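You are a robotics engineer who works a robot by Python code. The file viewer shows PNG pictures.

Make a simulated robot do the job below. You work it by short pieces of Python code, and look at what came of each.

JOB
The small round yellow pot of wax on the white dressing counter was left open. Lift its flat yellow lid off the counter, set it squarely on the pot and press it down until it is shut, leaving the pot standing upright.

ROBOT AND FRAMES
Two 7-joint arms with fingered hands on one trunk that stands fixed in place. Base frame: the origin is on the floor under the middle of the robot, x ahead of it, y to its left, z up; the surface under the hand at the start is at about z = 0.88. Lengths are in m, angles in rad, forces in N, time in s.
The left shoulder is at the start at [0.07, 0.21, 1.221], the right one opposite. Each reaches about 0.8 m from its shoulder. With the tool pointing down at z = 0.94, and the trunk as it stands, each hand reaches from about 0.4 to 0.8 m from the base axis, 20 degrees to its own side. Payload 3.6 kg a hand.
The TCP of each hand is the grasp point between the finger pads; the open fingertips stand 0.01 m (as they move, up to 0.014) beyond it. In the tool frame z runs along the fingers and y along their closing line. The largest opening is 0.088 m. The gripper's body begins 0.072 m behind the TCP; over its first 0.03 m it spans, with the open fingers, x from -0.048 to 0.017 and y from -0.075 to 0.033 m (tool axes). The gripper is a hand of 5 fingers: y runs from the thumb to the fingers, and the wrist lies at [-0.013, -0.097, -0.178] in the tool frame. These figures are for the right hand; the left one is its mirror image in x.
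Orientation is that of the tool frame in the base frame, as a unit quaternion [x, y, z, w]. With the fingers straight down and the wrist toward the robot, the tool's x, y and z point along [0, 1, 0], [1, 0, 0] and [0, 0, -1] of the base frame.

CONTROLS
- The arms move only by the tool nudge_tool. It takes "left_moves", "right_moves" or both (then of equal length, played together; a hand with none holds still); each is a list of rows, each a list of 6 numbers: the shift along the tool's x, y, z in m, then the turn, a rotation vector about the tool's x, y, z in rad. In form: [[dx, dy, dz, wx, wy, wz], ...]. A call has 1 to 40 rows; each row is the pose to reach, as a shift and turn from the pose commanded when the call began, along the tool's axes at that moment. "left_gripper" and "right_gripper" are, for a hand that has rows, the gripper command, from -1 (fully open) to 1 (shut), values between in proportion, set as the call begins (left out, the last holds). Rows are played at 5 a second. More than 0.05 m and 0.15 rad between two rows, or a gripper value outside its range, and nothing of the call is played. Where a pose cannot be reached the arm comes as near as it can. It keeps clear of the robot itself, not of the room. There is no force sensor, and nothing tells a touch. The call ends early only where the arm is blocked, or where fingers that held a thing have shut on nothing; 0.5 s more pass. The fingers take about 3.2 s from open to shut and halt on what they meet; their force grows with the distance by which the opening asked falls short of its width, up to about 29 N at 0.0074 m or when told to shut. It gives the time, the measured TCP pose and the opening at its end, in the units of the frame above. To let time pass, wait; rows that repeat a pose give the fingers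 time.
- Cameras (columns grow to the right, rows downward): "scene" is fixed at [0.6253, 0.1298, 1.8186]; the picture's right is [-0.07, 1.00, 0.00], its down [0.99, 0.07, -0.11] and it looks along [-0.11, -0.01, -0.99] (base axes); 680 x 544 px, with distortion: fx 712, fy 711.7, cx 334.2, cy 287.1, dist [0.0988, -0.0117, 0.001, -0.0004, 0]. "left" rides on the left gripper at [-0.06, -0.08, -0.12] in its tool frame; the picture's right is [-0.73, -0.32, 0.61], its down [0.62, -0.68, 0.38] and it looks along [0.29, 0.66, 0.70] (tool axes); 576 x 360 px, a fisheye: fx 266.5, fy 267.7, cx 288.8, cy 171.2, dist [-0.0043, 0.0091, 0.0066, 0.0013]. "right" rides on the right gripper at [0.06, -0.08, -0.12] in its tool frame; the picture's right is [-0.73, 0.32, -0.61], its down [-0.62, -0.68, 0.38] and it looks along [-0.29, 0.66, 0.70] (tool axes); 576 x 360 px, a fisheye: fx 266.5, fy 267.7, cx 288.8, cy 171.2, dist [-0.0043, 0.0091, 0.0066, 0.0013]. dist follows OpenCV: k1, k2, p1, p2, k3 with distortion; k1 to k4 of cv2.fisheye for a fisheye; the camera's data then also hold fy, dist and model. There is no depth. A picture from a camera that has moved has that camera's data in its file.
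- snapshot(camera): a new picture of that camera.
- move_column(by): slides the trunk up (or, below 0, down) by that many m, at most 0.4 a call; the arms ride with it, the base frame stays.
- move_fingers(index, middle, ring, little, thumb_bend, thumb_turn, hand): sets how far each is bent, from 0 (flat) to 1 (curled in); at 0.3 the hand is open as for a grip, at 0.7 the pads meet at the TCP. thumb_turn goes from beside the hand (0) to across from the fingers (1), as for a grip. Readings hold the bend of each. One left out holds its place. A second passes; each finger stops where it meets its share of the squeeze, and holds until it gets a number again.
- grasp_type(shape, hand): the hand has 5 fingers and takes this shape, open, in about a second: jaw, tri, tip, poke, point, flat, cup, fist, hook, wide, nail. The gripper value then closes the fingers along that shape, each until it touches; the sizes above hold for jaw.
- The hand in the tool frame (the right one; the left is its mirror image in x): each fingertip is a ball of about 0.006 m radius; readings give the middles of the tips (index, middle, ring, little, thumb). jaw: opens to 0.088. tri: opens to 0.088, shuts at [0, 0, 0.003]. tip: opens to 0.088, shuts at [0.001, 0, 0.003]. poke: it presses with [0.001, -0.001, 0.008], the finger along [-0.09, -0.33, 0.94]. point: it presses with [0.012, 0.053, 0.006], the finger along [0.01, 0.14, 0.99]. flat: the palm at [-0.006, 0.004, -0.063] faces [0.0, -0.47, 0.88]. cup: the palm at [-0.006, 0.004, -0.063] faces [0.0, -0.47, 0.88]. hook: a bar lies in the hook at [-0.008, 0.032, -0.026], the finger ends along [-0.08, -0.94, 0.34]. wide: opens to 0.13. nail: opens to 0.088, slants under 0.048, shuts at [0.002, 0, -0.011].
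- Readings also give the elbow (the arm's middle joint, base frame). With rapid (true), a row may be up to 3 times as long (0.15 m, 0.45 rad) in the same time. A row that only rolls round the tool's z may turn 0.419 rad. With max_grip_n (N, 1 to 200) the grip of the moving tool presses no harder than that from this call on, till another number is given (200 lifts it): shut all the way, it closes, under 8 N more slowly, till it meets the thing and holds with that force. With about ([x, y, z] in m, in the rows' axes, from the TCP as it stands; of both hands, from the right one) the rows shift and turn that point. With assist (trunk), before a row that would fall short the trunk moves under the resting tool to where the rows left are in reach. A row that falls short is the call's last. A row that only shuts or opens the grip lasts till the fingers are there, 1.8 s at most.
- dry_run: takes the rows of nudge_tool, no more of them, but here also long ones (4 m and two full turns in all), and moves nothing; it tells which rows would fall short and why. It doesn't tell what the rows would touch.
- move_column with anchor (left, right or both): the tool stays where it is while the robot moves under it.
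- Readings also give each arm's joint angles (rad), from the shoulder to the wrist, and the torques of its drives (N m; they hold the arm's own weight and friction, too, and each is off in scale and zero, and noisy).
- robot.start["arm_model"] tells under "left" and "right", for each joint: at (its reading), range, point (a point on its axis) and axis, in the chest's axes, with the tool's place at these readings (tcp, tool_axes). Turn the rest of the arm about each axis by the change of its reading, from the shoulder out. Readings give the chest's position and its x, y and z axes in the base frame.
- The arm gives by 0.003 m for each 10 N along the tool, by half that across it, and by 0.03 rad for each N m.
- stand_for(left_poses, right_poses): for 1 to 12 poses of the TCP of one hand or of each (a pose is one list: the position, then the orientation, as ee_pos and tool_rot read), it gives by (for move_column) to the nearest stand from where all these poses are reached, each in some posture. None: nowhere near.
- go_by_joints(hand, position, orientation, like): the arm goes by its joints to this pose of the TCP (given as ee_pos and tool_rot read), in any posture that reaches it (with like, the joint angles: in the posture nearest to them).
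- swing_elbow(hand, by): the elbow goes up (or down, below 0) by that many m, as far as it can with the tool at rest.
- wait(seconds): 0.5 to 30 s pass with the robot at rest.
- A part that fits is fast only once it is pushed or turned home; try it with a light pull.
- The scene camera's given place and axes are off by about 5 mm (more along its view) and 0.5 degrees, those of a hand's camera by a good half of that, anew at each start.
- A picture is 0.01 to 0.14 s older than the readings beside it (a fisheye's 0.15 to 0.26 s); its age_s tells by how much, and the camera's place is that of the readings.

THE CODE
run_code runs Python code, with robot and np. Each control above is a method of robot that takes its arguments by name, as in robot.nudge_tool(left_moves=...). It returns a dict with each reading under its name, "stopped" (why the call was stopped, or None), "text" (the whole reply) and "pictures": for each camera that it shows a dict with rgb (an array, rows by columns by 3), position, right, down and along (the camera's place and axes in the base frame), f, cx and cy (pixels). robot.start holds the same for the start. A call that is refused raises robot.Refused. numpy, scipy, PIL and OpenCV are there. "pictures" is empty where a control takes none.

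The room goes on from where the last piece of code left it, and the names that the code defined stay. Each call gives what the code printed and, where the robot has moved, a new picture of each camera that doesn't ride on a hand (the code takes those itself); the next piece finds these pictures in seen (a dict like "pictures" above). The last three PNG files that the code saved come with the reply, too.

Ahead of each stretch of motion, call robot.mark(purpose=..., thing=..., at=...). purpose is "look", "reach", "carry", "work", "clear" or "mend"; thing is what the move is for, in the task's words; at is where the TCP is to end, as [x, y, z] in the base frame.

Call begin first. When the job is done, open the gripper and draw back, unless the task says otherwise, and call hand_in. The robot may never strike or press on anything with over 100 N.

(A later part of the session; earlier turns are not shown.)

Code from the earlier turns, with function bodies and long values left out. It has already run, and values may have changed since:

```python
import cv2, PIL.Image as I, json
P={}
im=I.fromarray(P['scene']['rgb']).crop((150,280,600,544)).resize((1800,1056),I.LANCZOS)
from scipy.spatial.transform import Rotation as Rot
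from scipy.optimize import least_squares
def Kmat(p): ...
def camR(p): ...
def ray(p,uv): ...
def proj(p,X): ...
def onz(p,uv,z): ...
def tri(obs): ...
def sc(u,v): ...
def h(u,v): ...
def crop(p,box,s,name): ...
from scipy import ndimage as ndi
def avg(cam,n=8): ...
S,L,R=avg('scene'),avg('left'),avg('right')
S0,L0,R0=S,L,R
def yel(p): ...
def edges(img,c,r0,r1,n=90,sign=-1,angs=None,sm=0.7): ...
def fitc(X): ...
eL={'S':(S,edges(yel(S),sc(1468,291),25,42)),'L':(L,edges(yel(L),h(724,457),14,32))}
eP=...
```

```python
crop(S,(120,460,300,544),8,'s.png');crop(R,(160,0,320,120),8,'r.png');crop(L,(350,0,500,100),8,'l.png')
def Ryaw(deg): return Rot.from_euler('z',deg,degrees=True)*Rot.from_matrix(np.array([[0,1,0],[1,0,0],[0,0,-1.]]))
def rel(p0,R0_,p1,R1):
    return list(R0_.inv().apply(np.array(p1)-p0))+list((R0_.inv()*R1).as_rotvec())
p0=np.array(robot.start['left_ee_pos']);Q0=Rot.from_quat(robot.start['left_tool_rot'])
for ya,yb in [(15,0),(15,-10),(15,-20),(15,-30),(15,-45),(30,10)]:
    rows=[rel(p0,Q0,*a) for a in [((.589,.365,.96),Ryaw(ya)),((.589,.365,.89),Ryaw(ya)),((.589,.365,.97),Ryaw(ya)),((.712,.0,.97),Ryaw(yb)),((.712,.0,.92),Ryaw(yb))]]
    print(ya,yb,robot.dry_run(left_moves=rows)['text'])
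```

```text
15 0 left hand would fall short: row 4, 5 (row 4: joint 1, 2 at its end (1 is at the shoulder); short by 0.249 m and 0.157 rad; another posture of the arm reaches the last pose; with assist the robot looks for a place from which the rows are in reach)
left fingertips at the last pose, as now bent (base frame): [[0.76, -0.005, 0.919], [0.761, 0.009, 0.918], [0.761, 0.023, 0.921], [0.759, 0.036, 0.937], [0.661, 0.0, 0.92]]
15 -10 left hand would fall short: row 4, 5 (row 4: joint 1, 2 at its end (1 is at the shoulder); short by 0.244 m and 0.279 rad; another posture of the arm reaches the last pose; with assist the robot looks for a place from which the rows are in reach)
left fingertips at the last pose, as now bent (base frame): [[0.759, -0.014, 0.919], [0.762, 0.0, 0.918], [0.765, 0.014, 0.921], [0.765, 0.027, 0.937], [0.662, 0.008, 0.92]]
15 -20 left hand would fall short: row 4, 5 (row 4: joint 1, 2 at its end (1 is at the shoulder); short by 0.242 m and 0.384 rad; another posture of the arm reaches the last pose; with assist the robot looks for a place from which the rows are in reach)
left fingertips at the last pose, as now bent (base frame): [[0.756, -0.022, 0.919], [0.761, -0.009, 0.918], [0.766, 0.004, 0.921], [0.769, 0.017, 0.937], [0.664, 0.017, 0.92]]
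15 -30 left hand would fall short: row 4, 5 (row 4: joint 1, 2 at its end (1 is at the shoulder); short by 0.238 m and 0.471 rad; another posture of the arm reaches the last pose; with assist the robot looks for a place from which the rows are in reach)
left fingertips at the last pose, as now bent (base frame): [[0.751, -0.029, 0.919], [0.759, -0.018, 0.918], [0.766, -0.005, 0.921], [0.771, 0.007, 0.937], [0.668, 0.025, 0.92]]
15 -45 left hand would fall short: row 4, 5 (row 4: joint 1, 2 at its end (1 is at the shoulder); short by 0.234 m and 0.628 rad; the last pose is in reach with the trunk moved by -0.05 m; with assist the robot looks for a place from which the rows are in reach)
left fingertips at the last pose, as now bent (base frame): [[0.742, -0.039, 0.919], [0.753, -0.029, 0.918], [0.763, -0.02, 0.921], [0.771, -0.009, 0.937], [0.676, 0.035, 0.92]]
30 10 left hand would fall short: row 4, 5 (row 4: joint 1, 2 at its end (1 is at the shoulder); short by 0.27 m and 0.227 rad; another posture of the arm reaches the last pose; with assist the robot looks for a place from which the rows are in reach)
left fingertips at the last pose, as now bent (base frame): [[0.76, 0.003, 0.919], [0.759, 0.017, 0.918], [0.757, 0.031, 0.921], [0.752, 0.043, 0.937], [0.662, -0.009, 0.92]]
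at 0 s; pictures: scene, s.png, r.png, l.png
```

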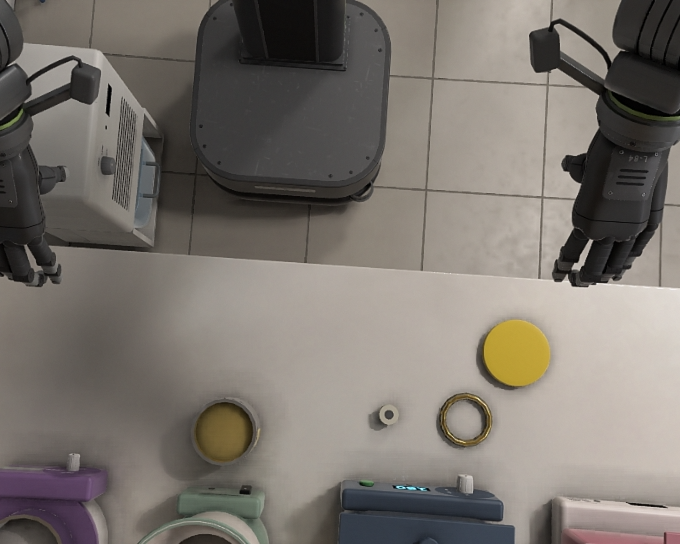

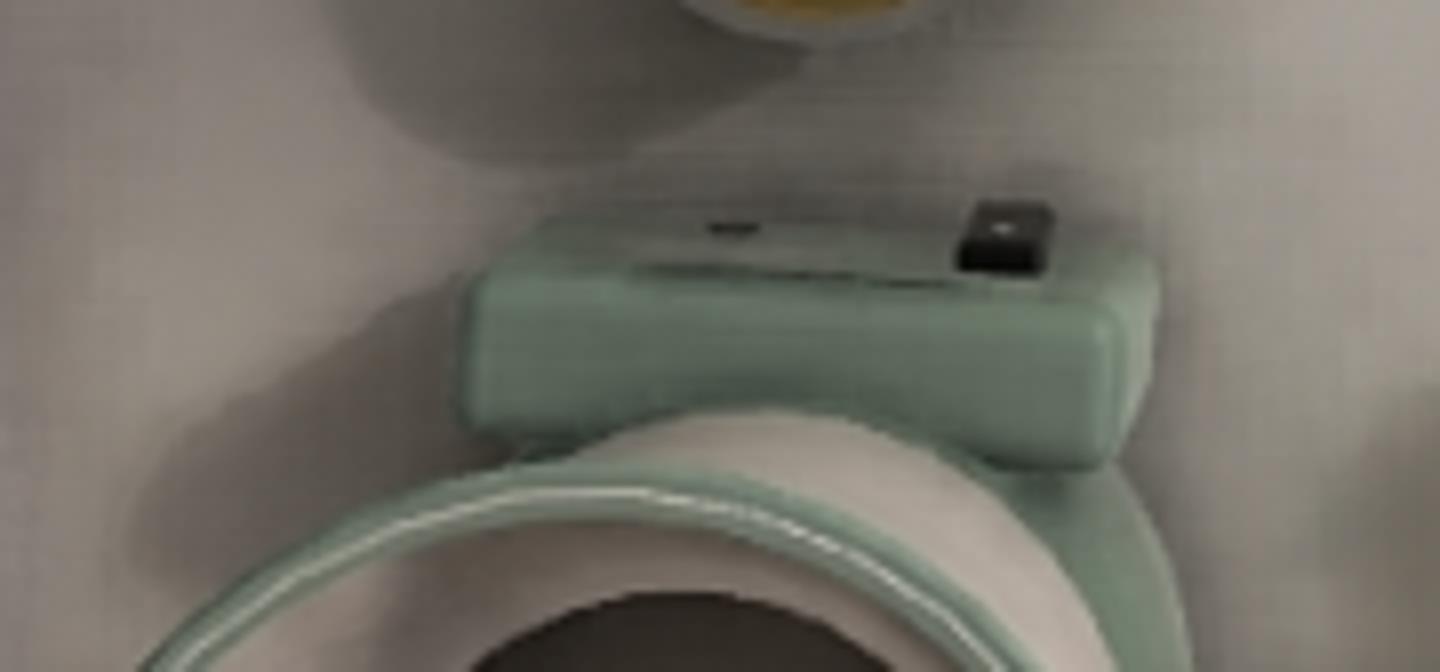

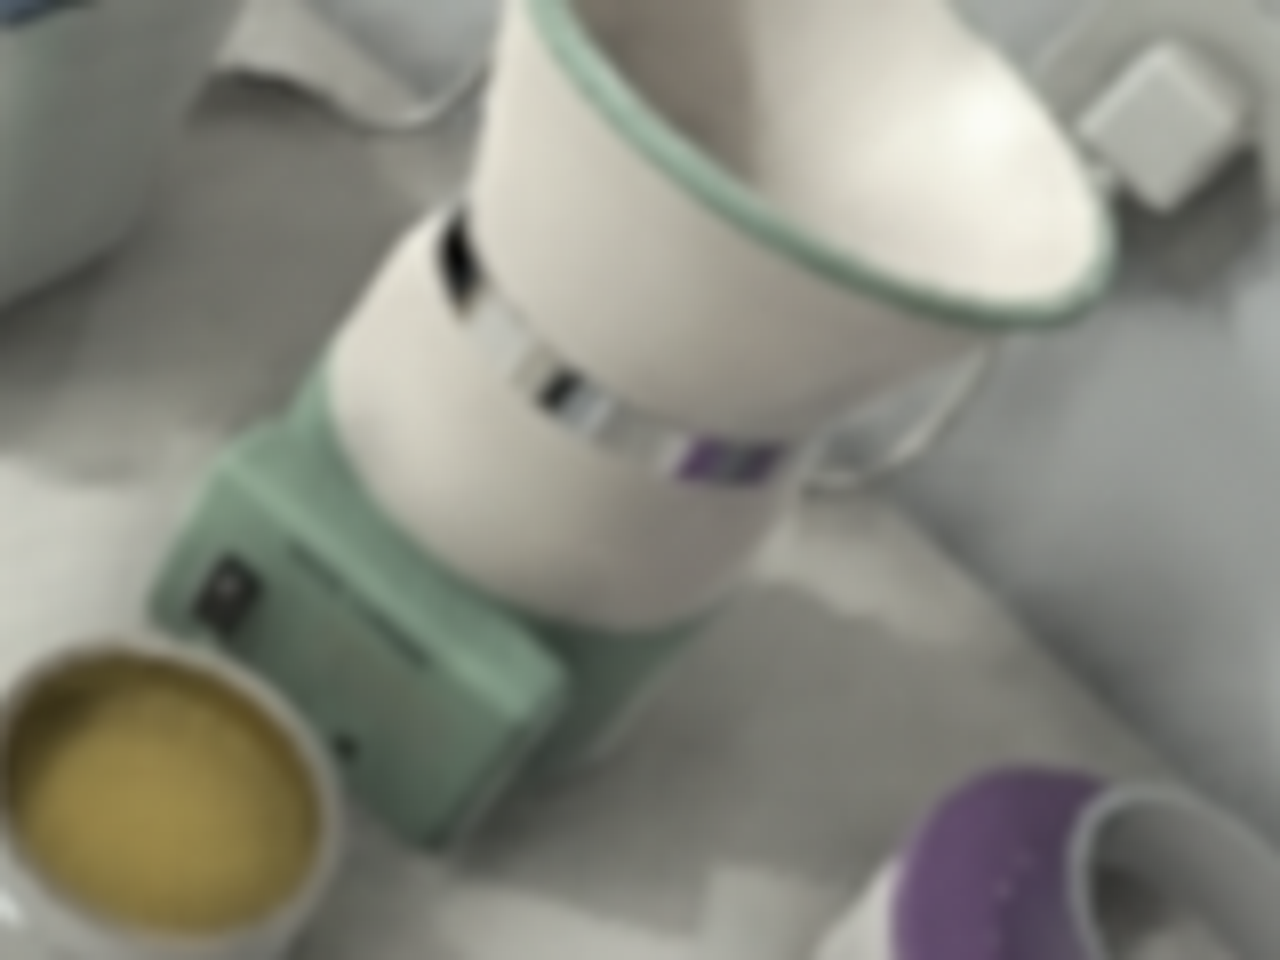

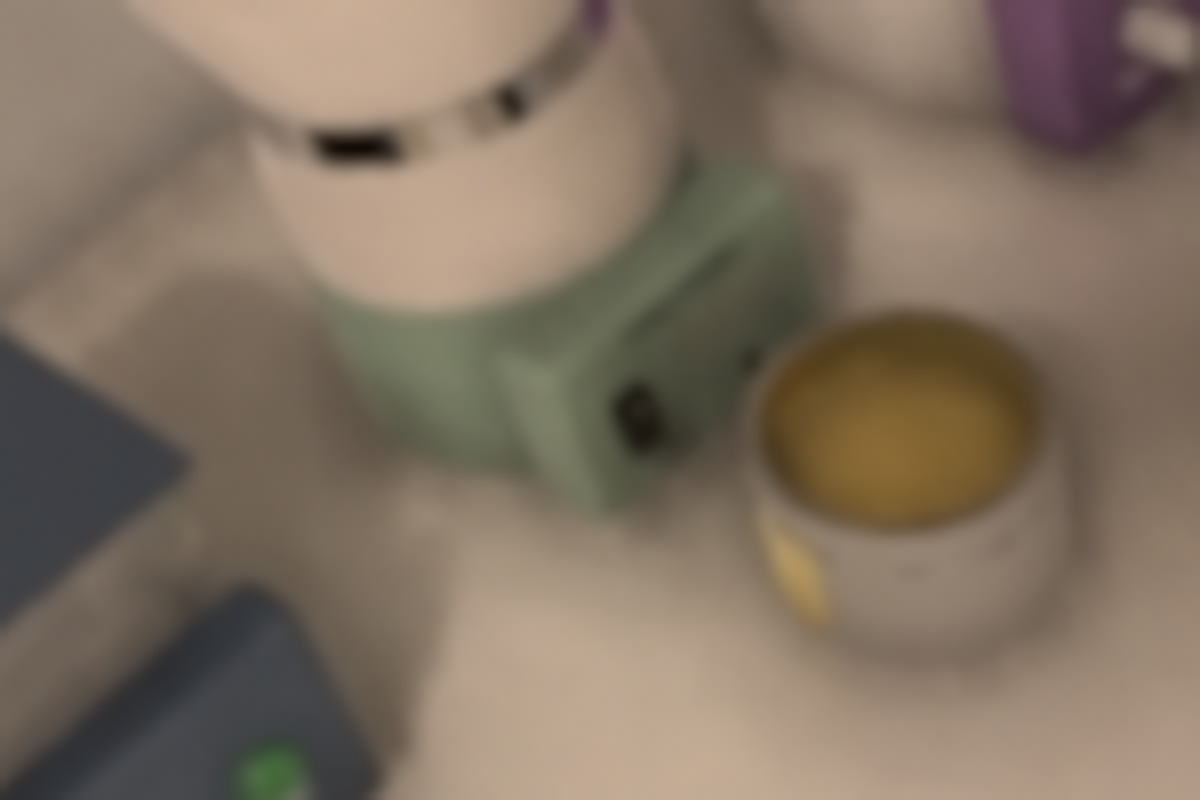

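```python
def cs(box,s,u,v): return (box[0]+(u+.5)/s-.5, box[1]+(v+.5)/s-.5)
bs,br,bl=(120,460),(160,0),(350,0)
print('switch',tri([(S,cs(bs,8,1003,228)),(R,cs(br,8,228,585)),(L,cs(bl,8,640,415))]))
print('corner',tri([(S,cs(bs,8,1105,315)),(R,cs(br,8,228,465)),(L,cs(bl,8,548,380))]))
print('corner2',tri([(S,cs(bs,8,480,280)),(R,cs(br,8,520,710)),(L,cs(bl,8,775,195))]))
for z in (1.05,1.08,1.1,1.12):
    a=onz(S,[cs(bs,8,*q) for q in [(165,660),(350,540),(600,490),(850,560),(1010,660)]],z)
    b=onz(R,[cs(br,8,*q) for q in [(545,10),(640,135),(800,245),(1000,315),(1105,250)]],z)
    print(z,fitc(a),fitc(b))
AM=robot.start['arm_model']['left']
chest=np.array(robot.start['chest position']);CA=np.array(robot.start['chest axes']).T
lo,hi=np.array(AM['range']).T
def fk(q,dz=0):
    Rm=np.eye(3);t=np.zeros(3);pts=[];axs=[]
    for i in range(7):
        a=np.array(AM['axis'][i]);a/=np.linalg.norm(a);p=np.array(AM['point'][i])
        pts.append(CA@(Rm@p+t)+chest+[0,0,dz]);axs.append(CA@Rm@a)
        Ri=Rot.from_rotvec(a*(q[i]-AM['at'][i])).as_matrix()
        t=Rm@(p-Ri@p)+t;Rm=Rm@Ri
    return CA@(Rm@np.array(AM['tcp'])+t)+chest+[0,0,dz], CA@Rm@np.array(AM['tool_axes']).T,np.array(pts),np.array(axs)
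def ik(p,Q,q0,dz=0,w=0.003):
    def f(q):
        a,b,_,_=fk(q,dz); return np.r_[a-p,0.3*Rot.from_matrix(b@Q.as_matrix().T).as_rotvec(),w*(q-q0)]
    s=least_squares(f,np.clip(q0,lo+.051,hi-.051),bounds=(lo+.05,hi-.05)); return s.x,np.linalg.norm(s.fun[:6])
rng=np.random.default_rng(0)
print(fk(AM['at'])[0])
for nm,p,Q in [('pot',(.712,.004,.925),Ryaw(-15)),('lid',(.589,.368,.89),Ryaw(15))]:
    sols=[]
    for k in range(40):
        q,e=ik(np.array(p),Q,rng.uniform(lo,hi),w=0.0005)
        if e<1e-3: sols.append(q)
    sols.sort(key=lambda q:(q[4]>0,q[2]))
    print(nm)
    for q in sols: print(np.round(q,2),np.round(fk(q)[2][3],3),round(min((q-lo).min(),(hi-q).min()),2))
```

```text
switch (array([0.779 , 0.0361, 0.9138]), [array([4.5, 0.3]), array([1.1, 1. ]), array([ 0.9, -1. ])])
corner (array([0.7873, 0.0539, 0.9352]), [array([3.9, 0.7]), array([1. , 0.4]), array([ 1.4, -0.6])])
corner2 (array([ 0.7881, -0.0373,  0.9343]), [array([5.8, 0.9]), array([1.3, 1.5]), array([ 1. , -1.2])])
1.05 (array([0.8723, 0.0004, 0.0809]), np.float64(0.0005147641431565633)) (array([0.8974, 0.0178, 0.0809]), np.float64(0.001002480689718213))
1.08 (array([0.8626, 0.0055, 0.0778]), np.float64(0.000493704578228137)) (array([0.8313, 0.0044, 0.0695]), np.float64(0.0008550489813835564))
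1.1 (array([0.8562, 0.0088, 0.0757]), np.float64(0.00047970627919853944)) (array([ 0.7873, -0.0045,  0.0619]), np.float64(0.0007577074156794918))
1.12 (array([0.8498, 0.0122, 0.0736]), np.float64(0.00046574308475160923)) (array([ 0.7432, -0.0135,  0.0543]), np.float64(0.0006612005015241305))
[0.4792 0.3294 1.1989]
pot
[ 1.53 -0.06 -2.18  0.6  -1.39  0.61 -2.62] [0.374 0.169 1.193] 0.35
[ 1.48 -0.03 -2.    0.6  -1.59  0.67 -2.62] [0.374 0.175 1.182] 0.37
[ 1.42 -0.01 -1.77  0.6  -1.8   0.74 -2.63] [0.372 0.18  1.169] 0.37
[ 1.36 -0.   -1.58  0.6  -1.97  0.8  -2.66] [0.37  0.181 1.157] 0.35
[ 1.29 -0.01 -1.32  0.6  -2.19  0.87 -2.71] [0.366 0.179 1.142] 0.29
[ 1.58 -0.1  -2.41  0.6   2.01 -0.54  0.48] [0.374 0.16  1.203] 0.16
[ 1.44 -0.01 -1.85  0.6   1.41 -0.72  0.52] [0.373 0.179 1.174] 0.39
[ 1.35 -0.   -1.52  0.6   1.12 -0.81  0.48] [0.37  0.181 1.154] 0.4
[ 1.18 -0.06 -0.93  0.6   0.62 -0.96  0.32] [0.359 0.168 1.121] 0.34
[ 1.14 -0.09 -0.77  0.6   0.49 -0.98  0.27] [0.355 0.162 1.114] 0.31
[ 1.14 -0.1  -0.75  0.6   0.48 -0.99  0.26] [0.355 0.161 1.114] 0.31
[ 1.12 -0.12 -0.67  0.6   0.41 -1.    0.23] [0.353 0.157 1.11 ] 0.29
[ 1.08 -0.19 -0.38  0.6   0.17 -1.02  0.13] [0.347 0.141 1.103] 0.21
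[ 1.06 -0.25 -0.19  0.6   0.01 -1.03  0.06] [0.343 0.13  1.102] 0.15
lid
[ 1.84  0.87 -2.52  1.53 -2.23  0.54 -1.67] [0.28  0.434 1.254] 0.05
[ 1.84  0.87 -2.52  1.53 -2.23  0.54 -1.67] [0.28  0.434 1.254] 0.05
[ 1.8   0.9  -2.45  1.53 -2.23  0.57 -1.71] [0.276 0.439 1.246] 0.12
[ 1.78  0.91 -2.41  1.53 -2.23  0.58 -1.73] [0.274 0.441 1.242] 0.15
[ 1.36  1.05 -1.76  1.53 -2.29  0.8  -2.02] [0.243 0.462 1.178] 0.57
[ 1.63 -0.31  2.16  1.53 -0.88 -0.74 -1.44] [0.37  0.139 1.222] 0.09
[ 1.84  0.87 -2.52  1.53  0.91 -0.54  1.48] [0.28  0.434 1.254] 0.05
[ 1.73  0.95 -2.32  1.53  0.91 -0.62  1.36] [0.268 0.446 1.232] 0.25
[ 1.72  0.95 -2.31  1.53  0.91 -0.62  1.35] [0.267 0.447 1.231] 0.26
[ 1.7   0.96 -2.27  1.53  0.91 -0.64  1.33] [0.265 0.449 1.227] 0.29
[ 1.47  1.03 -1.92  1.53  0.87 -0.76  1.18] [0.249 0.46  1.193] 0.65
[ 1.2   1.05 -1.54  1.53  0.82 -0.86  1.05] [0.235 0.463 1.158] 0.55
[ 0.66  0.91 -0.71  1.53  0.64 -1.1   0.74] [0.212 0.44  1.073] 0.32
[ 0.45  0.57 -0.16  1.53  0.39 -1.29  0.38] [0.208 0.372 0.998] 0.12
[ 0.44  0.52 -0.1   1.53  0.35 -1.31  0.33] [0.21  0.361 0.991] 0.11
[ 0.43  0.48 -0.05  1.53  0.31 -1.32  0.28] [0.211 0.35  0.985] 0.09
[ 0.43  0.47 -0.05  1.53  0.31 -1.33  0.28] [0.212 0.349 0.985] 0.09
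[ 0.44  0.33  0.11  1.53  0.19 -1.36  0.12] [0.219 0.312 0.971] 0.05
[ 0.44  0.32  0.12  1.53  0.19 -1.36  0.12] [0.22  0.311 0.971] 0.05
[ 0.44  0.32  0.12  1.53  0.19 -1.36  0.12] [0.22  0.311 0.971] 0.05
[ 0.44  0.32  0.12  1.53  0.19 -1.36  0.12] [0.22  0.311 0.971] 0.05
[ 0.44  0.32  0.12  1.53  0.19 -1.36  0.12] [0.22  0.311 0.971] 0.05
[ 0.7  -0.23  0.8   1.53  2.81  1.32  2.61] [0.282 0.162 1.003] 0.05
[ 0.88 -0.35  1.08  1.53  2.65  1.23  2.39] [0.308 0.129 1.043] 0.05
[ 1.56 -0.35  2.06  1.53  2.29  0.8   1.77] [0.367 0.129 1.205] 0.05
[ 1.56 -0.35  2.06  1.53  2.29  0.8   1.77] [0.367 0.129 1.205] 0.05
[ 1.67 -0.29  2.22  1.53  2.25  0.7   1.66] [0.371 0.146 1.233] 0.11
[ 1.84 -0.12  2.52  1.53  2.23  0.5   1.38] [0.372 0.191 1.279] 0.05
at 0 s; pictures: none, as the robot has not moved
```

```python
YL=10
lidc=np.array([.589,.369,.89])
hov=lidc-Ryaw(YL).apply([.004,0,0]); hov[2]=.95
qh,e=ik(hov,Ryaw(YL),np.array([1.25,1.05,-1.45,1.53,0.85,-0.9,1.05]));print(qh,e,fk(qh)[2][3])
qs=np.array(robot.start['left_joint angles'])
for t in np.linspace(0,1,11):
    a,b,pts,_=fk(qs+(qh-qs)*t); print(round(t,1),a,b[:,2],b[:,1],pts[3])
```

```text
[ 1.2771  1.1118 -1.4676  1.6057  0.9525 -0.941   0.8654] 1.5075144942415382e-05 [0.2261 0.4723 1.1769]
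0.0 [0.4791 0.3295 1.199 ] [ 0.0026 -0.0001 -1.    ] [1.     0.0012 0.0026] [0.1254 0.4816 1.356 ]
0.1 [0.4807 0.3835 1.1857] [ 0.0355 -0.0409 -0.9985] [0.9903 0.1357 0.0296] [0.1051 0.4953 1.3326]
0.2 [0.4802 0.4259 1.1623] [ 0.058  -0.084  -0.9948] [0.9692 0.2436 0.0359] [0.092  0.5058 1.3053]
0.3 [0.481  0.4547 1.1308] [ 0.0695 -0.1266 -0.9895] [0.9466 0.3216 0.0253] [0.0868 0.5129 1.2759]
0.4 [0.4856 0.4688 1.0945] [ 0.0698 -0.1646 -0.9839] [0.9294 0.369  0.0042] [0.0898 0.5166 1.2467]
0.5 [0.4951 0.469  1.0572] [ 0.06   -0.1928 -0.9794] [ 0.9217  0.3875 -0.0199] [0.1006 0.5168 1.2199]
0.6 [0.5093 0.4574 1.0225] [ 0.0422 -0.2053 -0.9778] [ 0.9241  0.3802 -0.0399] [0.1183 0.5136 1.1974]
0.7 [0.5269 0.4371 0.9929] [ 0.0209 -0.1961 -0.9804] [ 0.9351  0.351  -0.0503] [0.1415 0.5073 1.1809]
0.8 [0.5468 0.4122 0.9704] [ 0.0019 -0.1605 -0.9871] [ 0.9514  0.3042 -0.0476] [0.1685 0.498  1.1716]
0.9 [0.5679 0.3869 0.9559] [-0.0074 -0.0952 -0.9954] [ 0.9693  0.2439 -0.0306] [0.1974 0.4863 1.1702]
1.0 [0.5897 0.3651 0.95  ] [ 0.      0.0001 -1.    ] [0.9848 0.1737 0.    ] [0.2261 0.4723 1.1769]
at 0 s; pictures: none, as the robot has not moved
```

```python
print('cup',onz(L,[h(440,578)],.88))
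robot.mark(purpose='reach',thing='flat yellow lid',at=[float(hov[0]),float(hov[1]),0.89])
r=robot.grasp_type(shape='wide',hand='left')
r=robot.go_by_joints(hand='left',position=hov.tolist(),orientation=Ryaw(YL).as_quat().tolist(),like=qh.tolist())
print(r['text'])
r1=r
L1=avg('left');S1=avg('scene');R1=avg('right')
crop(L1,(0,0,576,360),3,'l.png')
```

```text
cup [[0.6611 0.7609 0.88  ]]
time_s: 4.8
left_ee_pos: [0.589, 0.3653, 0.9509]
left_tool_rot: [0.644, 0.765, -0.002, 0.001]
left_grip_width: 0.1299
left_shape: wide
left_bend: [0.13, 0.15, 0.12, 0.0, 0.0, 1.0]
left_fingertips: [[-0.0041, 0.07, -0.0136], [0.0097, 0.071, -0.0114], [0.023, 0.071, -0.0148], [0.0385, 0.0658, -0.0331], [0.0003, -0.071, -0.0127]]
left_joint angles: [1.274, 1.124, -1.459, 1.623, 0.953, -0.944, 0.867]
left_joint torques: [10.72, 1.59, 6.46, -0.16, -0.3, 0.24, 0.0]
left_elbow: [0.2225, 0.4732, 1.1792]
right_ee_pos: [0.5085, -0.1364, 1.1439]
right_tool_rot: [0.707, 0.707, -0.001, 0.0]
right_grip_width: 0.0877
right_shape: jaw
right_bend: [0.3, 0.3, 0.3, 0.3, 0.3, 0.97]
right_fingertips: [[0.0052, 0.0492, 0.0018], [-0.0097, 0.0506, 0.0032], [-0.0227, 0.0496, -0.0001], [-0.0356, 0.0484, -0.0159], [-0.0001, -0.0499, 0.0011]]
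right_joint angles: [1.92, 0.822, -1.639, 2.059, -1.887, 1.417, -1.873]
right_joint torques: [10.92, -1.19, 5.56, -1.76, -0.56, -0.23, -0.03]
right_elbow: [0.288, -0.4153, 1.2988]
trunk travel left (down, up): [-0.757, 0.183]
chest position: [0.0037, 0.0006, 1.2208]
chest axes: [[1.0, 0.0, -0.0028], [0.0, 1.0, -0.0006], [0.0028, 0.0006, 1.0]]
at 5 s; pictures: scene, l.png
```

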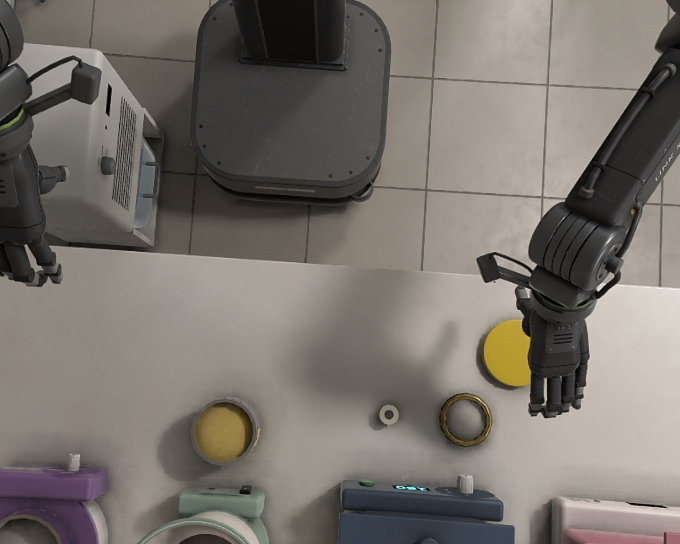

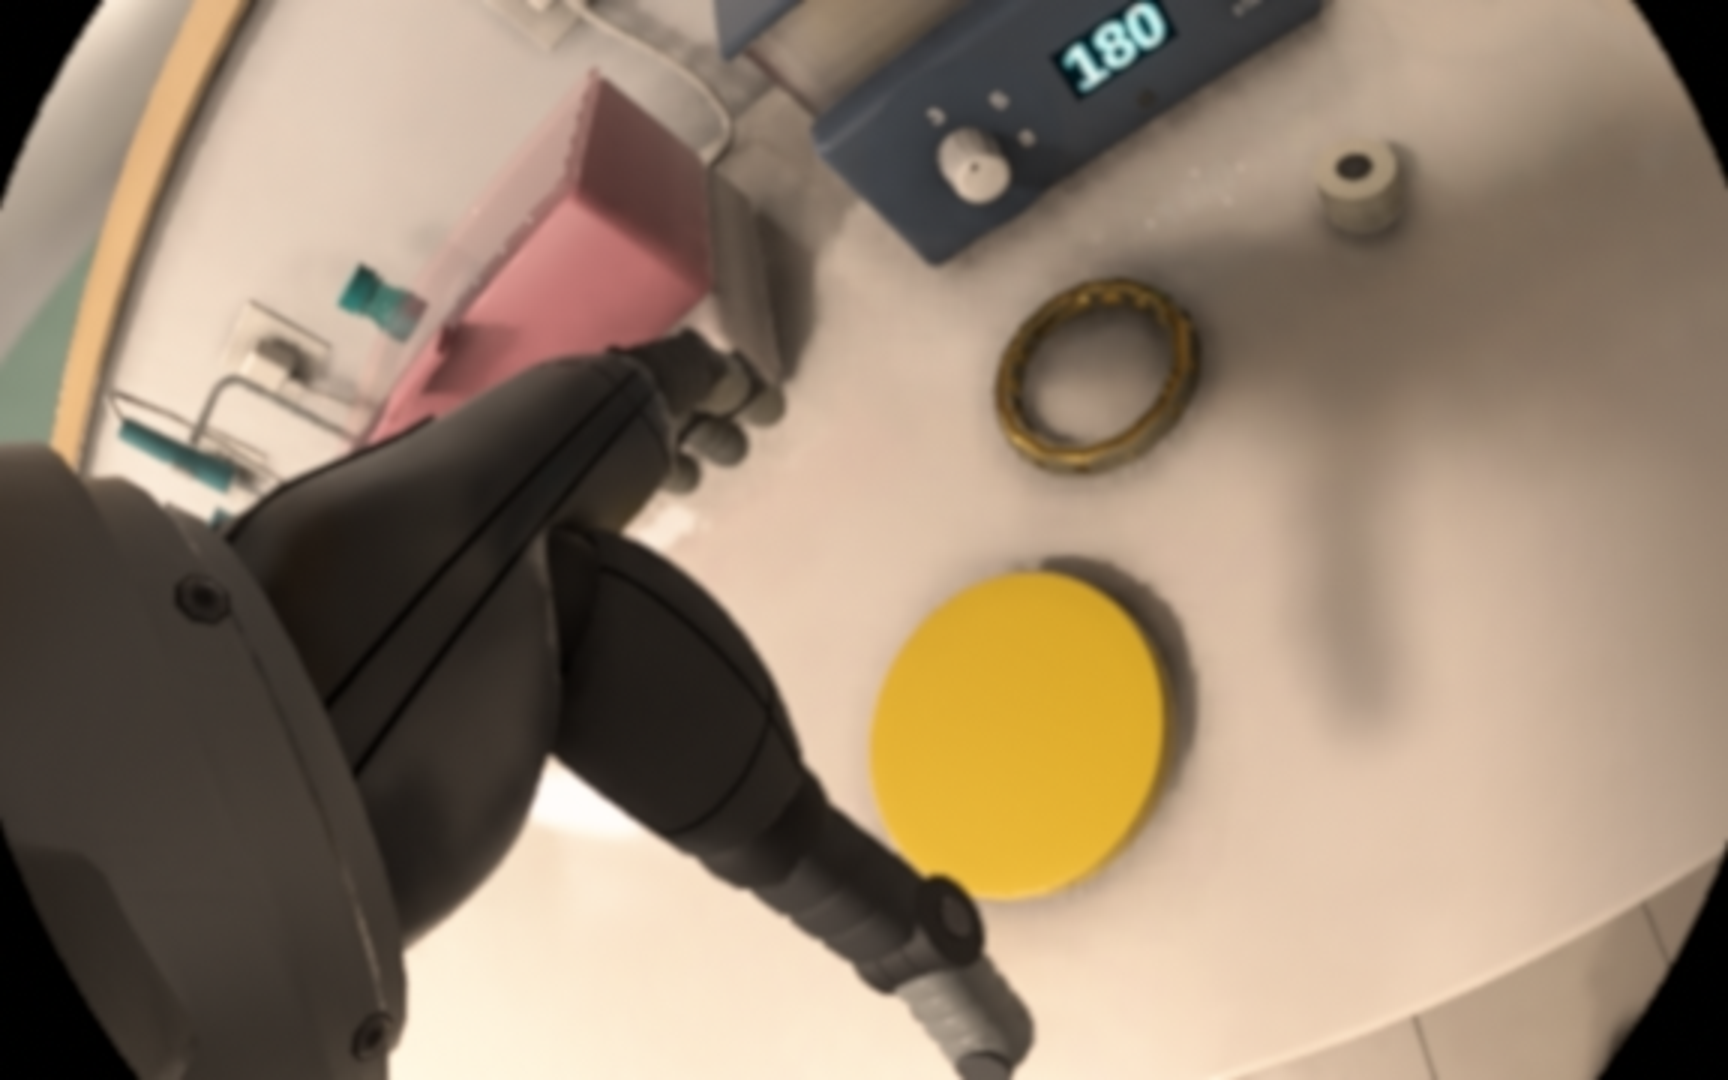

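```python
from PIL import ImageDraw
def pose(r,hand='left'): return np.array(r[hand+'_ee_pos']),Rot.from_quat(r[hand+'_tool_rot'])
def circ(c,rad,n=120,Rm=None):
    a=np.linspace(0,2*np.pi,n); X=np.c_[rad*np.cos(a),rad*np.sin(a),0*a]
    if Rm is not None: X=X@Rm.T
    return X+c
def sph(p,c,rad):
    d=c-p['position'];d/=np.linalg.norm(d);u=np.cross(d,[1,0,0]);u/=np.linalg.norm(u);v=np.cross(d,u)
    return circ(c,rad,30,np.array([u,v,d]).T)
def overlay(p,box,s,name,curves=(),pts=(),gain=1.0):
    q=dict(p);q['rgb']=np.clip(255*(p['rgb']/255.)**(1/gain),0,255).astype(np.uint8)
    im=crop(q,box,s,None);d=ImageDraw.Draw(im)
    T=lambda uv:(np.asarray(uv)-box[:2]+.5)*s-.5
    for k,X in enumerate(curves):
        for u,v in T(proj(p,X)): d.ellipse([u-1,v-1,u+1,v+1],fill=['red','cyan','lime','blue','magenta'][k%5])
    for u,v in (T(pts) if len(pts) else []): d.ellipse([u-2,v-2,u+2,v+2],fill='blue')
    im.save(name)
p1,Q1=pose(r1)
tips=p1+Q1.apply(r1['left_fingertips'])
e1=edges(yel(L1),cs((0,0),3,1018,735),38,66,n=120)
ok=~((e1[:,0]<332)&(e1[:,1]>278)); e1=e1[ok]
for z in (.885,.89,.895): print(z,fitc(onz(L1,e1,z)),fitc(onz(L0,eL['L'][1],z)),fitc(onz(S0,eL['S'][1],z)))
overlay(L1,(200,100,420,360),5,'l.png',[sph(L1,t,.006) for t in tips],e1,gain=1.4)
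overlay(S1,(470,270,610,430),8,'s.png',[sph(S1,t,.006) for t in tips],gain=1.4)
crop(L1,(335,210,415,310),12,'l2.png')
```

```text
0.885 (array([0.5923, 0.3749, 0.0443]), np.float64(0.00026192812414232037)) (array([0.5907, 0.3723, 0.0431]), np.float64(0.0003225246036828924)) (array([0.589 , 0.3638, 0.0428]), np.float64(0.0001280751597960756))
0.89 (array([0.5904, 0.3727, 0.0431]), np.float64(0.00025474808745188656)) (array([0.5886, 0.3712, 0.0426]), np.float64(0.00031876548496517955)) (array([0.5892, 0.3625, 0.0425]), np.float64(0.00012738860418895243))
0.895 (array([0.5885, 0.3706, 0.0419]), np.float64(0.00024757529106191945)) (array([0.5864, 0.37  , 0.0421]), np.float64(0.00031500692218225824)) (array([0.5894, 0.3613, 0.0423]), np.float64(0.00012670206658329592))
at 5 s; pictures: l.png, s.png, l2.png
```

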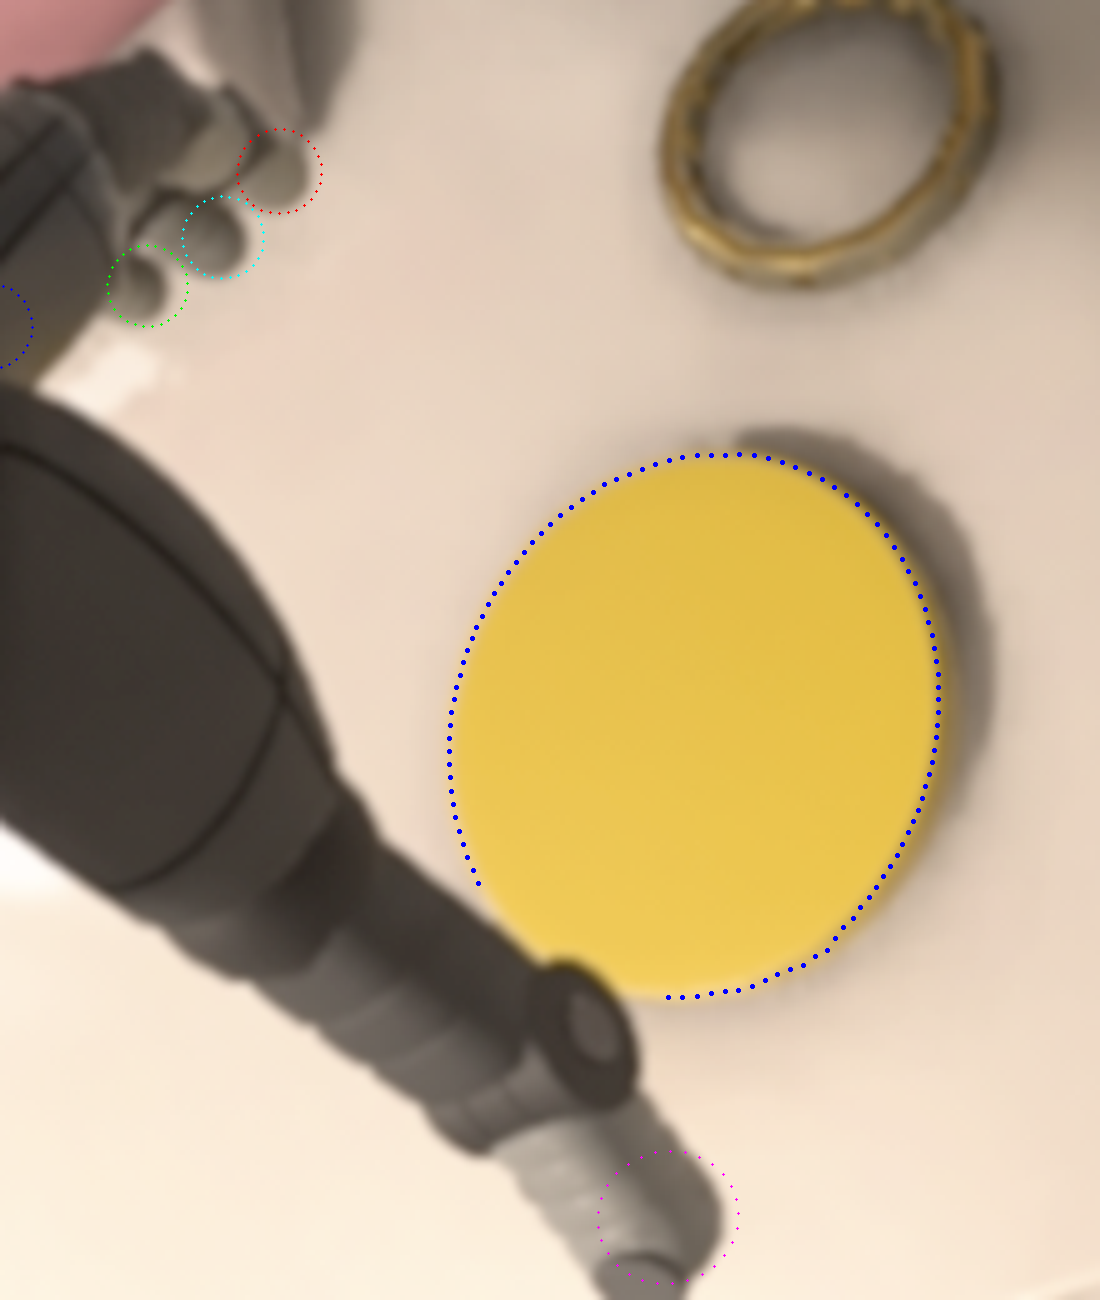

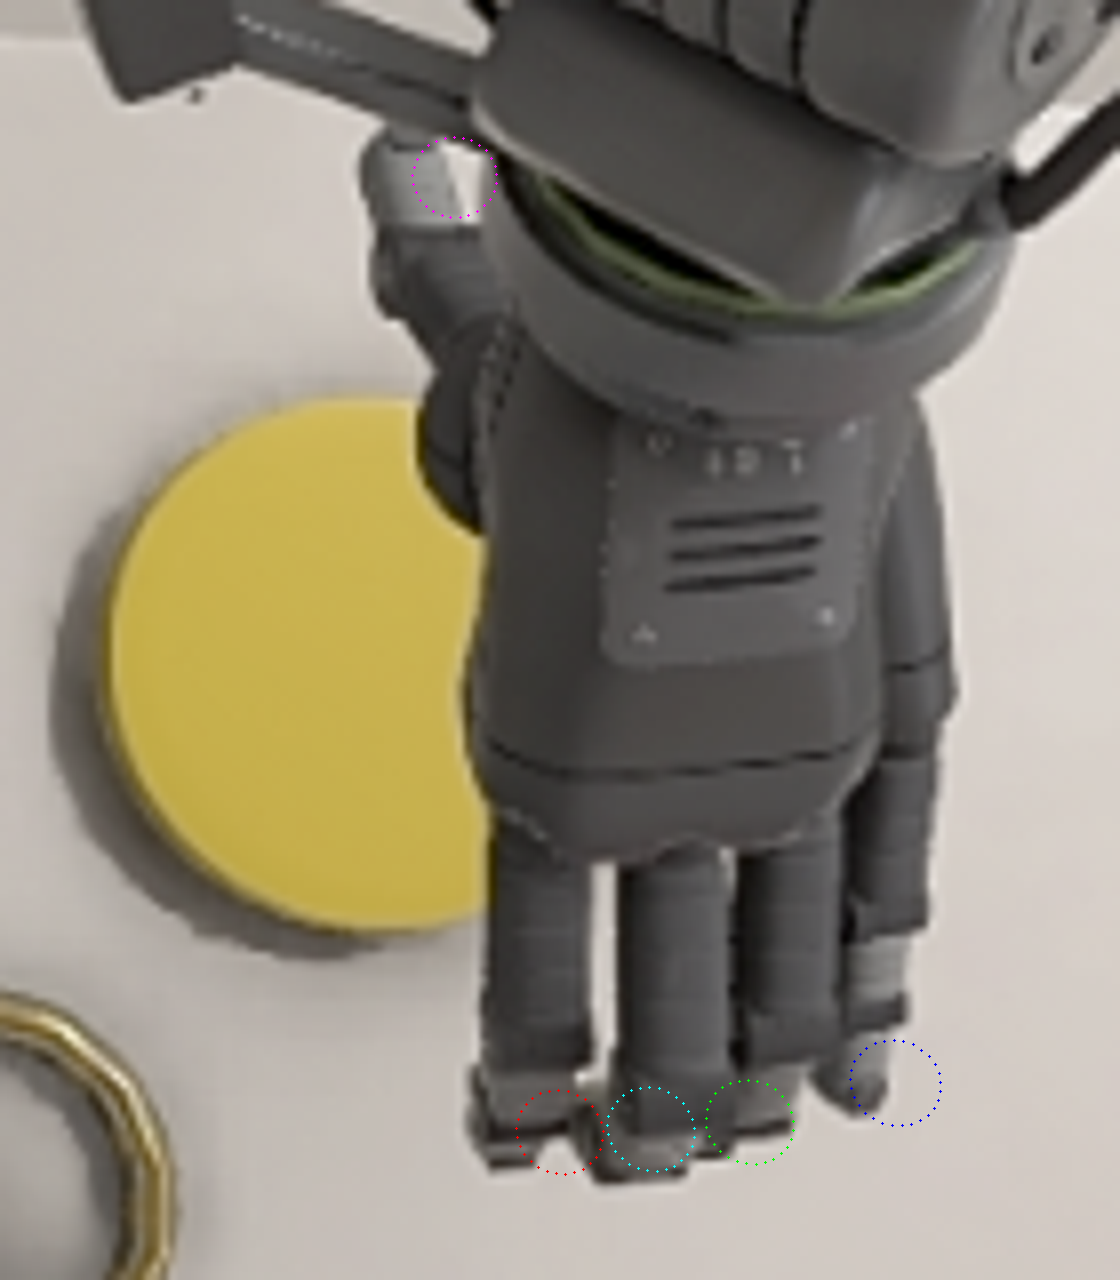

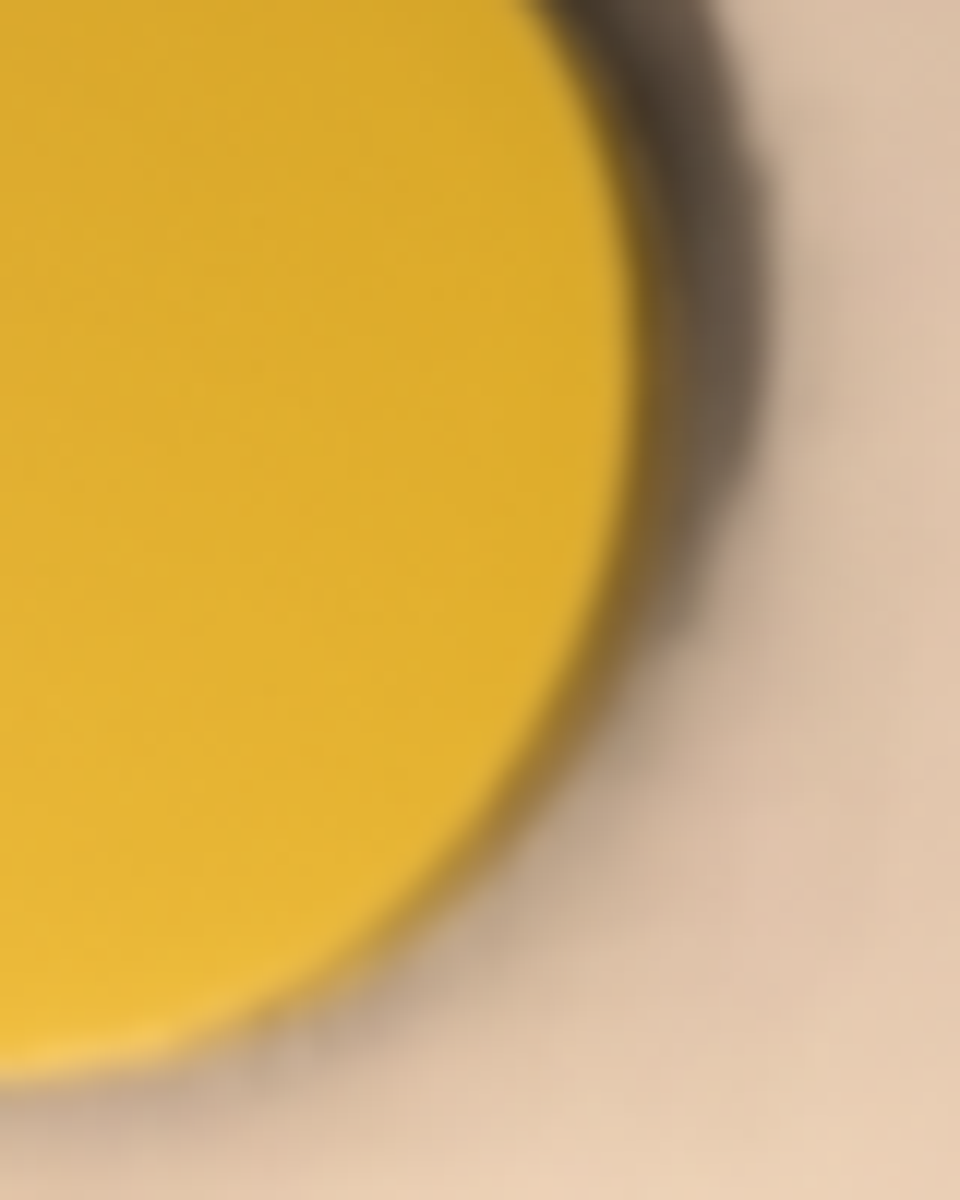

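```python
r0=robot.start
pa,Qa=pose(r0);tl0=pa+Qa.apply(r0['left_fingertips'])
pb,Qb=pose(r0,'right');tr0=pb+Qb.apply(r0['right_fingertips'])
overlay(L0,(200,120,360,330),5,'l.png',[sph(L0,t,.006) for t in tl0],gain=1.5)
overlay(R0,(210,120,370,330),5,'r.png',[sph(R0,t,.006) for t in tr0],gain=1.3)
im=I.new('RGB',(1600,1050));im.paste(I.open('l.png'),(0,0));im.paste(I.open('r.png'),(800,0));im.save('a.png')
def gray(p): return p['rgb'].astype(float).mean(2)
def blob(p,uv,rad=3,dark=True):
    g=ndi.gaussian_filter(gray(p),rad*.5); g=g if dark else -g
    from scipy.optimize import minimize
    s=minimize(lambda x: ndi.map_coordinates(g,[[x[1]],[x[0]]],order=3)[0],uv,method='Nelder-Mead',options=dict(initial_simplex=np.array(uv)+np.array([[0,0],[.5,0],[0,.5]]),xatol=.02,fatol=.01)); return s.x
def normedge(p,img,X,rng_=4,sign=-1,mode='grad',sm=.6):
    uv=proj(p,X); t=np.gradient(uv,axis=0); n=np.c_[t[:,1],-t[:,0]]; n/=np.linalg.norm(n,axis=1)[:,None]
    if np.mean(np.sum(n*(uv-uv.mean(0)),1))<0: n=-n
    g=ndi.spline_filter(ndi.gaussian_filter(img,sm)); s=np.arange(-rng_,rng_,.1); out=[];st=[]
    for a,b in zip(uv,n):
        q=a+s[:,None]*b; f=ndi.map_coordinates(g,[q[:,1],q[:,0]],order=3,prefilter=False)
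        d=(np.gradient(f)*10 if mode=='grad' else f); d=np.abs(d) if sign==0 else d*sign; i=np.argmax(d); out.append(q[i]);st.append(d[i] if 0<i<len(s)-1 else -1e3)
    return np.array(out),np.array(st)
spool={'S0':blob(S0,sc(955,538),4),'L0':blob(L0,h(806,271),2),'R0':blob(R0,h(173,98),2),'L1':blob(L1,cs((0,0),3,1355,166),5)}
print(spool)
print(tri([(L0,spool['L0']),(L1,spool['L1'])]),tri([(L0,spool['L0']),(L1,spool['L1']),(R0,spool['R0'])]))
def blue(p): return p['rgb'][...,2].astype(float)
potE={'S0':eP['S'][1],'L0':normedge(L0,blue(L0),circ([.7125,.005,.925],.0355,60),4,1)[0],'R0':normedge(R0,blue(R0),circ([.7115,.008,.925],.0355,60),4,1)[0]}
potE['S0']=normedge(S0,blue(S0),circ([.7124,-.0012,.925],.0355,60),2,1)[0]
V={'S0':S0,'S1':S1,'L0':L0,'L1':L1,'R0':R0}
for k,e in potE.items(): print(k,fitc(onz(V[k],e,.925)))
ringE={}
for k,c in (('S0',[.678,.3025,.884]),('L0',[.678,.309,.884]),('L1',[.678,.309,.884]),('R0',[.678,.308,.884])):
    e=normedge(V[k],blue(V[k]),circ(c,.031,60),7 if k=='L1' else 4,-1,'val',sm=2.5 if k=='L1' else 1.3)[0]; ringE[k]=e;print(k,fitc(onz(V[k],e,.884)))
tabE={}
for k,x,ys in (('S0',.4965,(-.15,.5)),('L0',.4965,(-.1,.4)),('L1',.4975,(.2,.31)),('R0',.4965,(-.08,.2))):
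    X=np.c_[np.full(30,x),np.linspace(*ys,30),np.full(30,.88)]
    e,st=normedge(V[k],blue(V[k]),X,8,0);tabE[k]=e;W=onz(V[k],e,.88);print(k,W[::4,0])
```

```text
{'S0': array([388.4446, 414.2192]), 'L0': array([402.1545, 135.79  ]), 'R0': array([85.8813, 48.6797]), 'L1': array([451.1233,  55.3049])}
(array([0.6777, 0.2122, 0.9001]), [array([-0.3, -0.1]), array([0.7, 0.3])]) (array([0.6801, 0.2111, 0.8964]), [array([-0.1, -0.3]), array([0.8, 1.2]), array([ 0.1, -0.4])])
S0 (array([ 0.712 , -0.0006,  0.0357]), np.float64(0.00041981860065647847))
L0 (array([0.7115, 0.0056, 0.0376]), np.float64(0.0012776611022706028))
R0 (array([0.71  , 0.0099, 0.0367]), np.float64(0.0006676307128923045))
S0 (array([0.6808, 0.3   , 0.0292]), np.float64(0.0008649769928143639))
L0 (array([0.6787, 0.3101, 0.0289]), np.float64(0.00030957609164210216))
L1 (array([0.6803, 0.3111, 0.028 ]), np.float64(0.0008339404362929466))
R0 (array([0.6803, 0.3059, 0.0285]), np.float64(0.0010813455079865448))
S0 [0.4896 0.4899 0.4898 0.4899 0.4901 0.4898 0.49   0.4895]
L0 [0.511  0.4828 0.4868 0.4881 0.4882 0.488  0.488  0.4885]
L1 [0.5026 0.5026 0.4925 0.4924 0.4924 0.4923 0.4922 0.4921]
R0 [0.4877 0.4876 0.4852 0.4882 0.4884 0.4889 0.4891 0.4891]
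at 5 s; pictures: l.png, r.png, a.png
```

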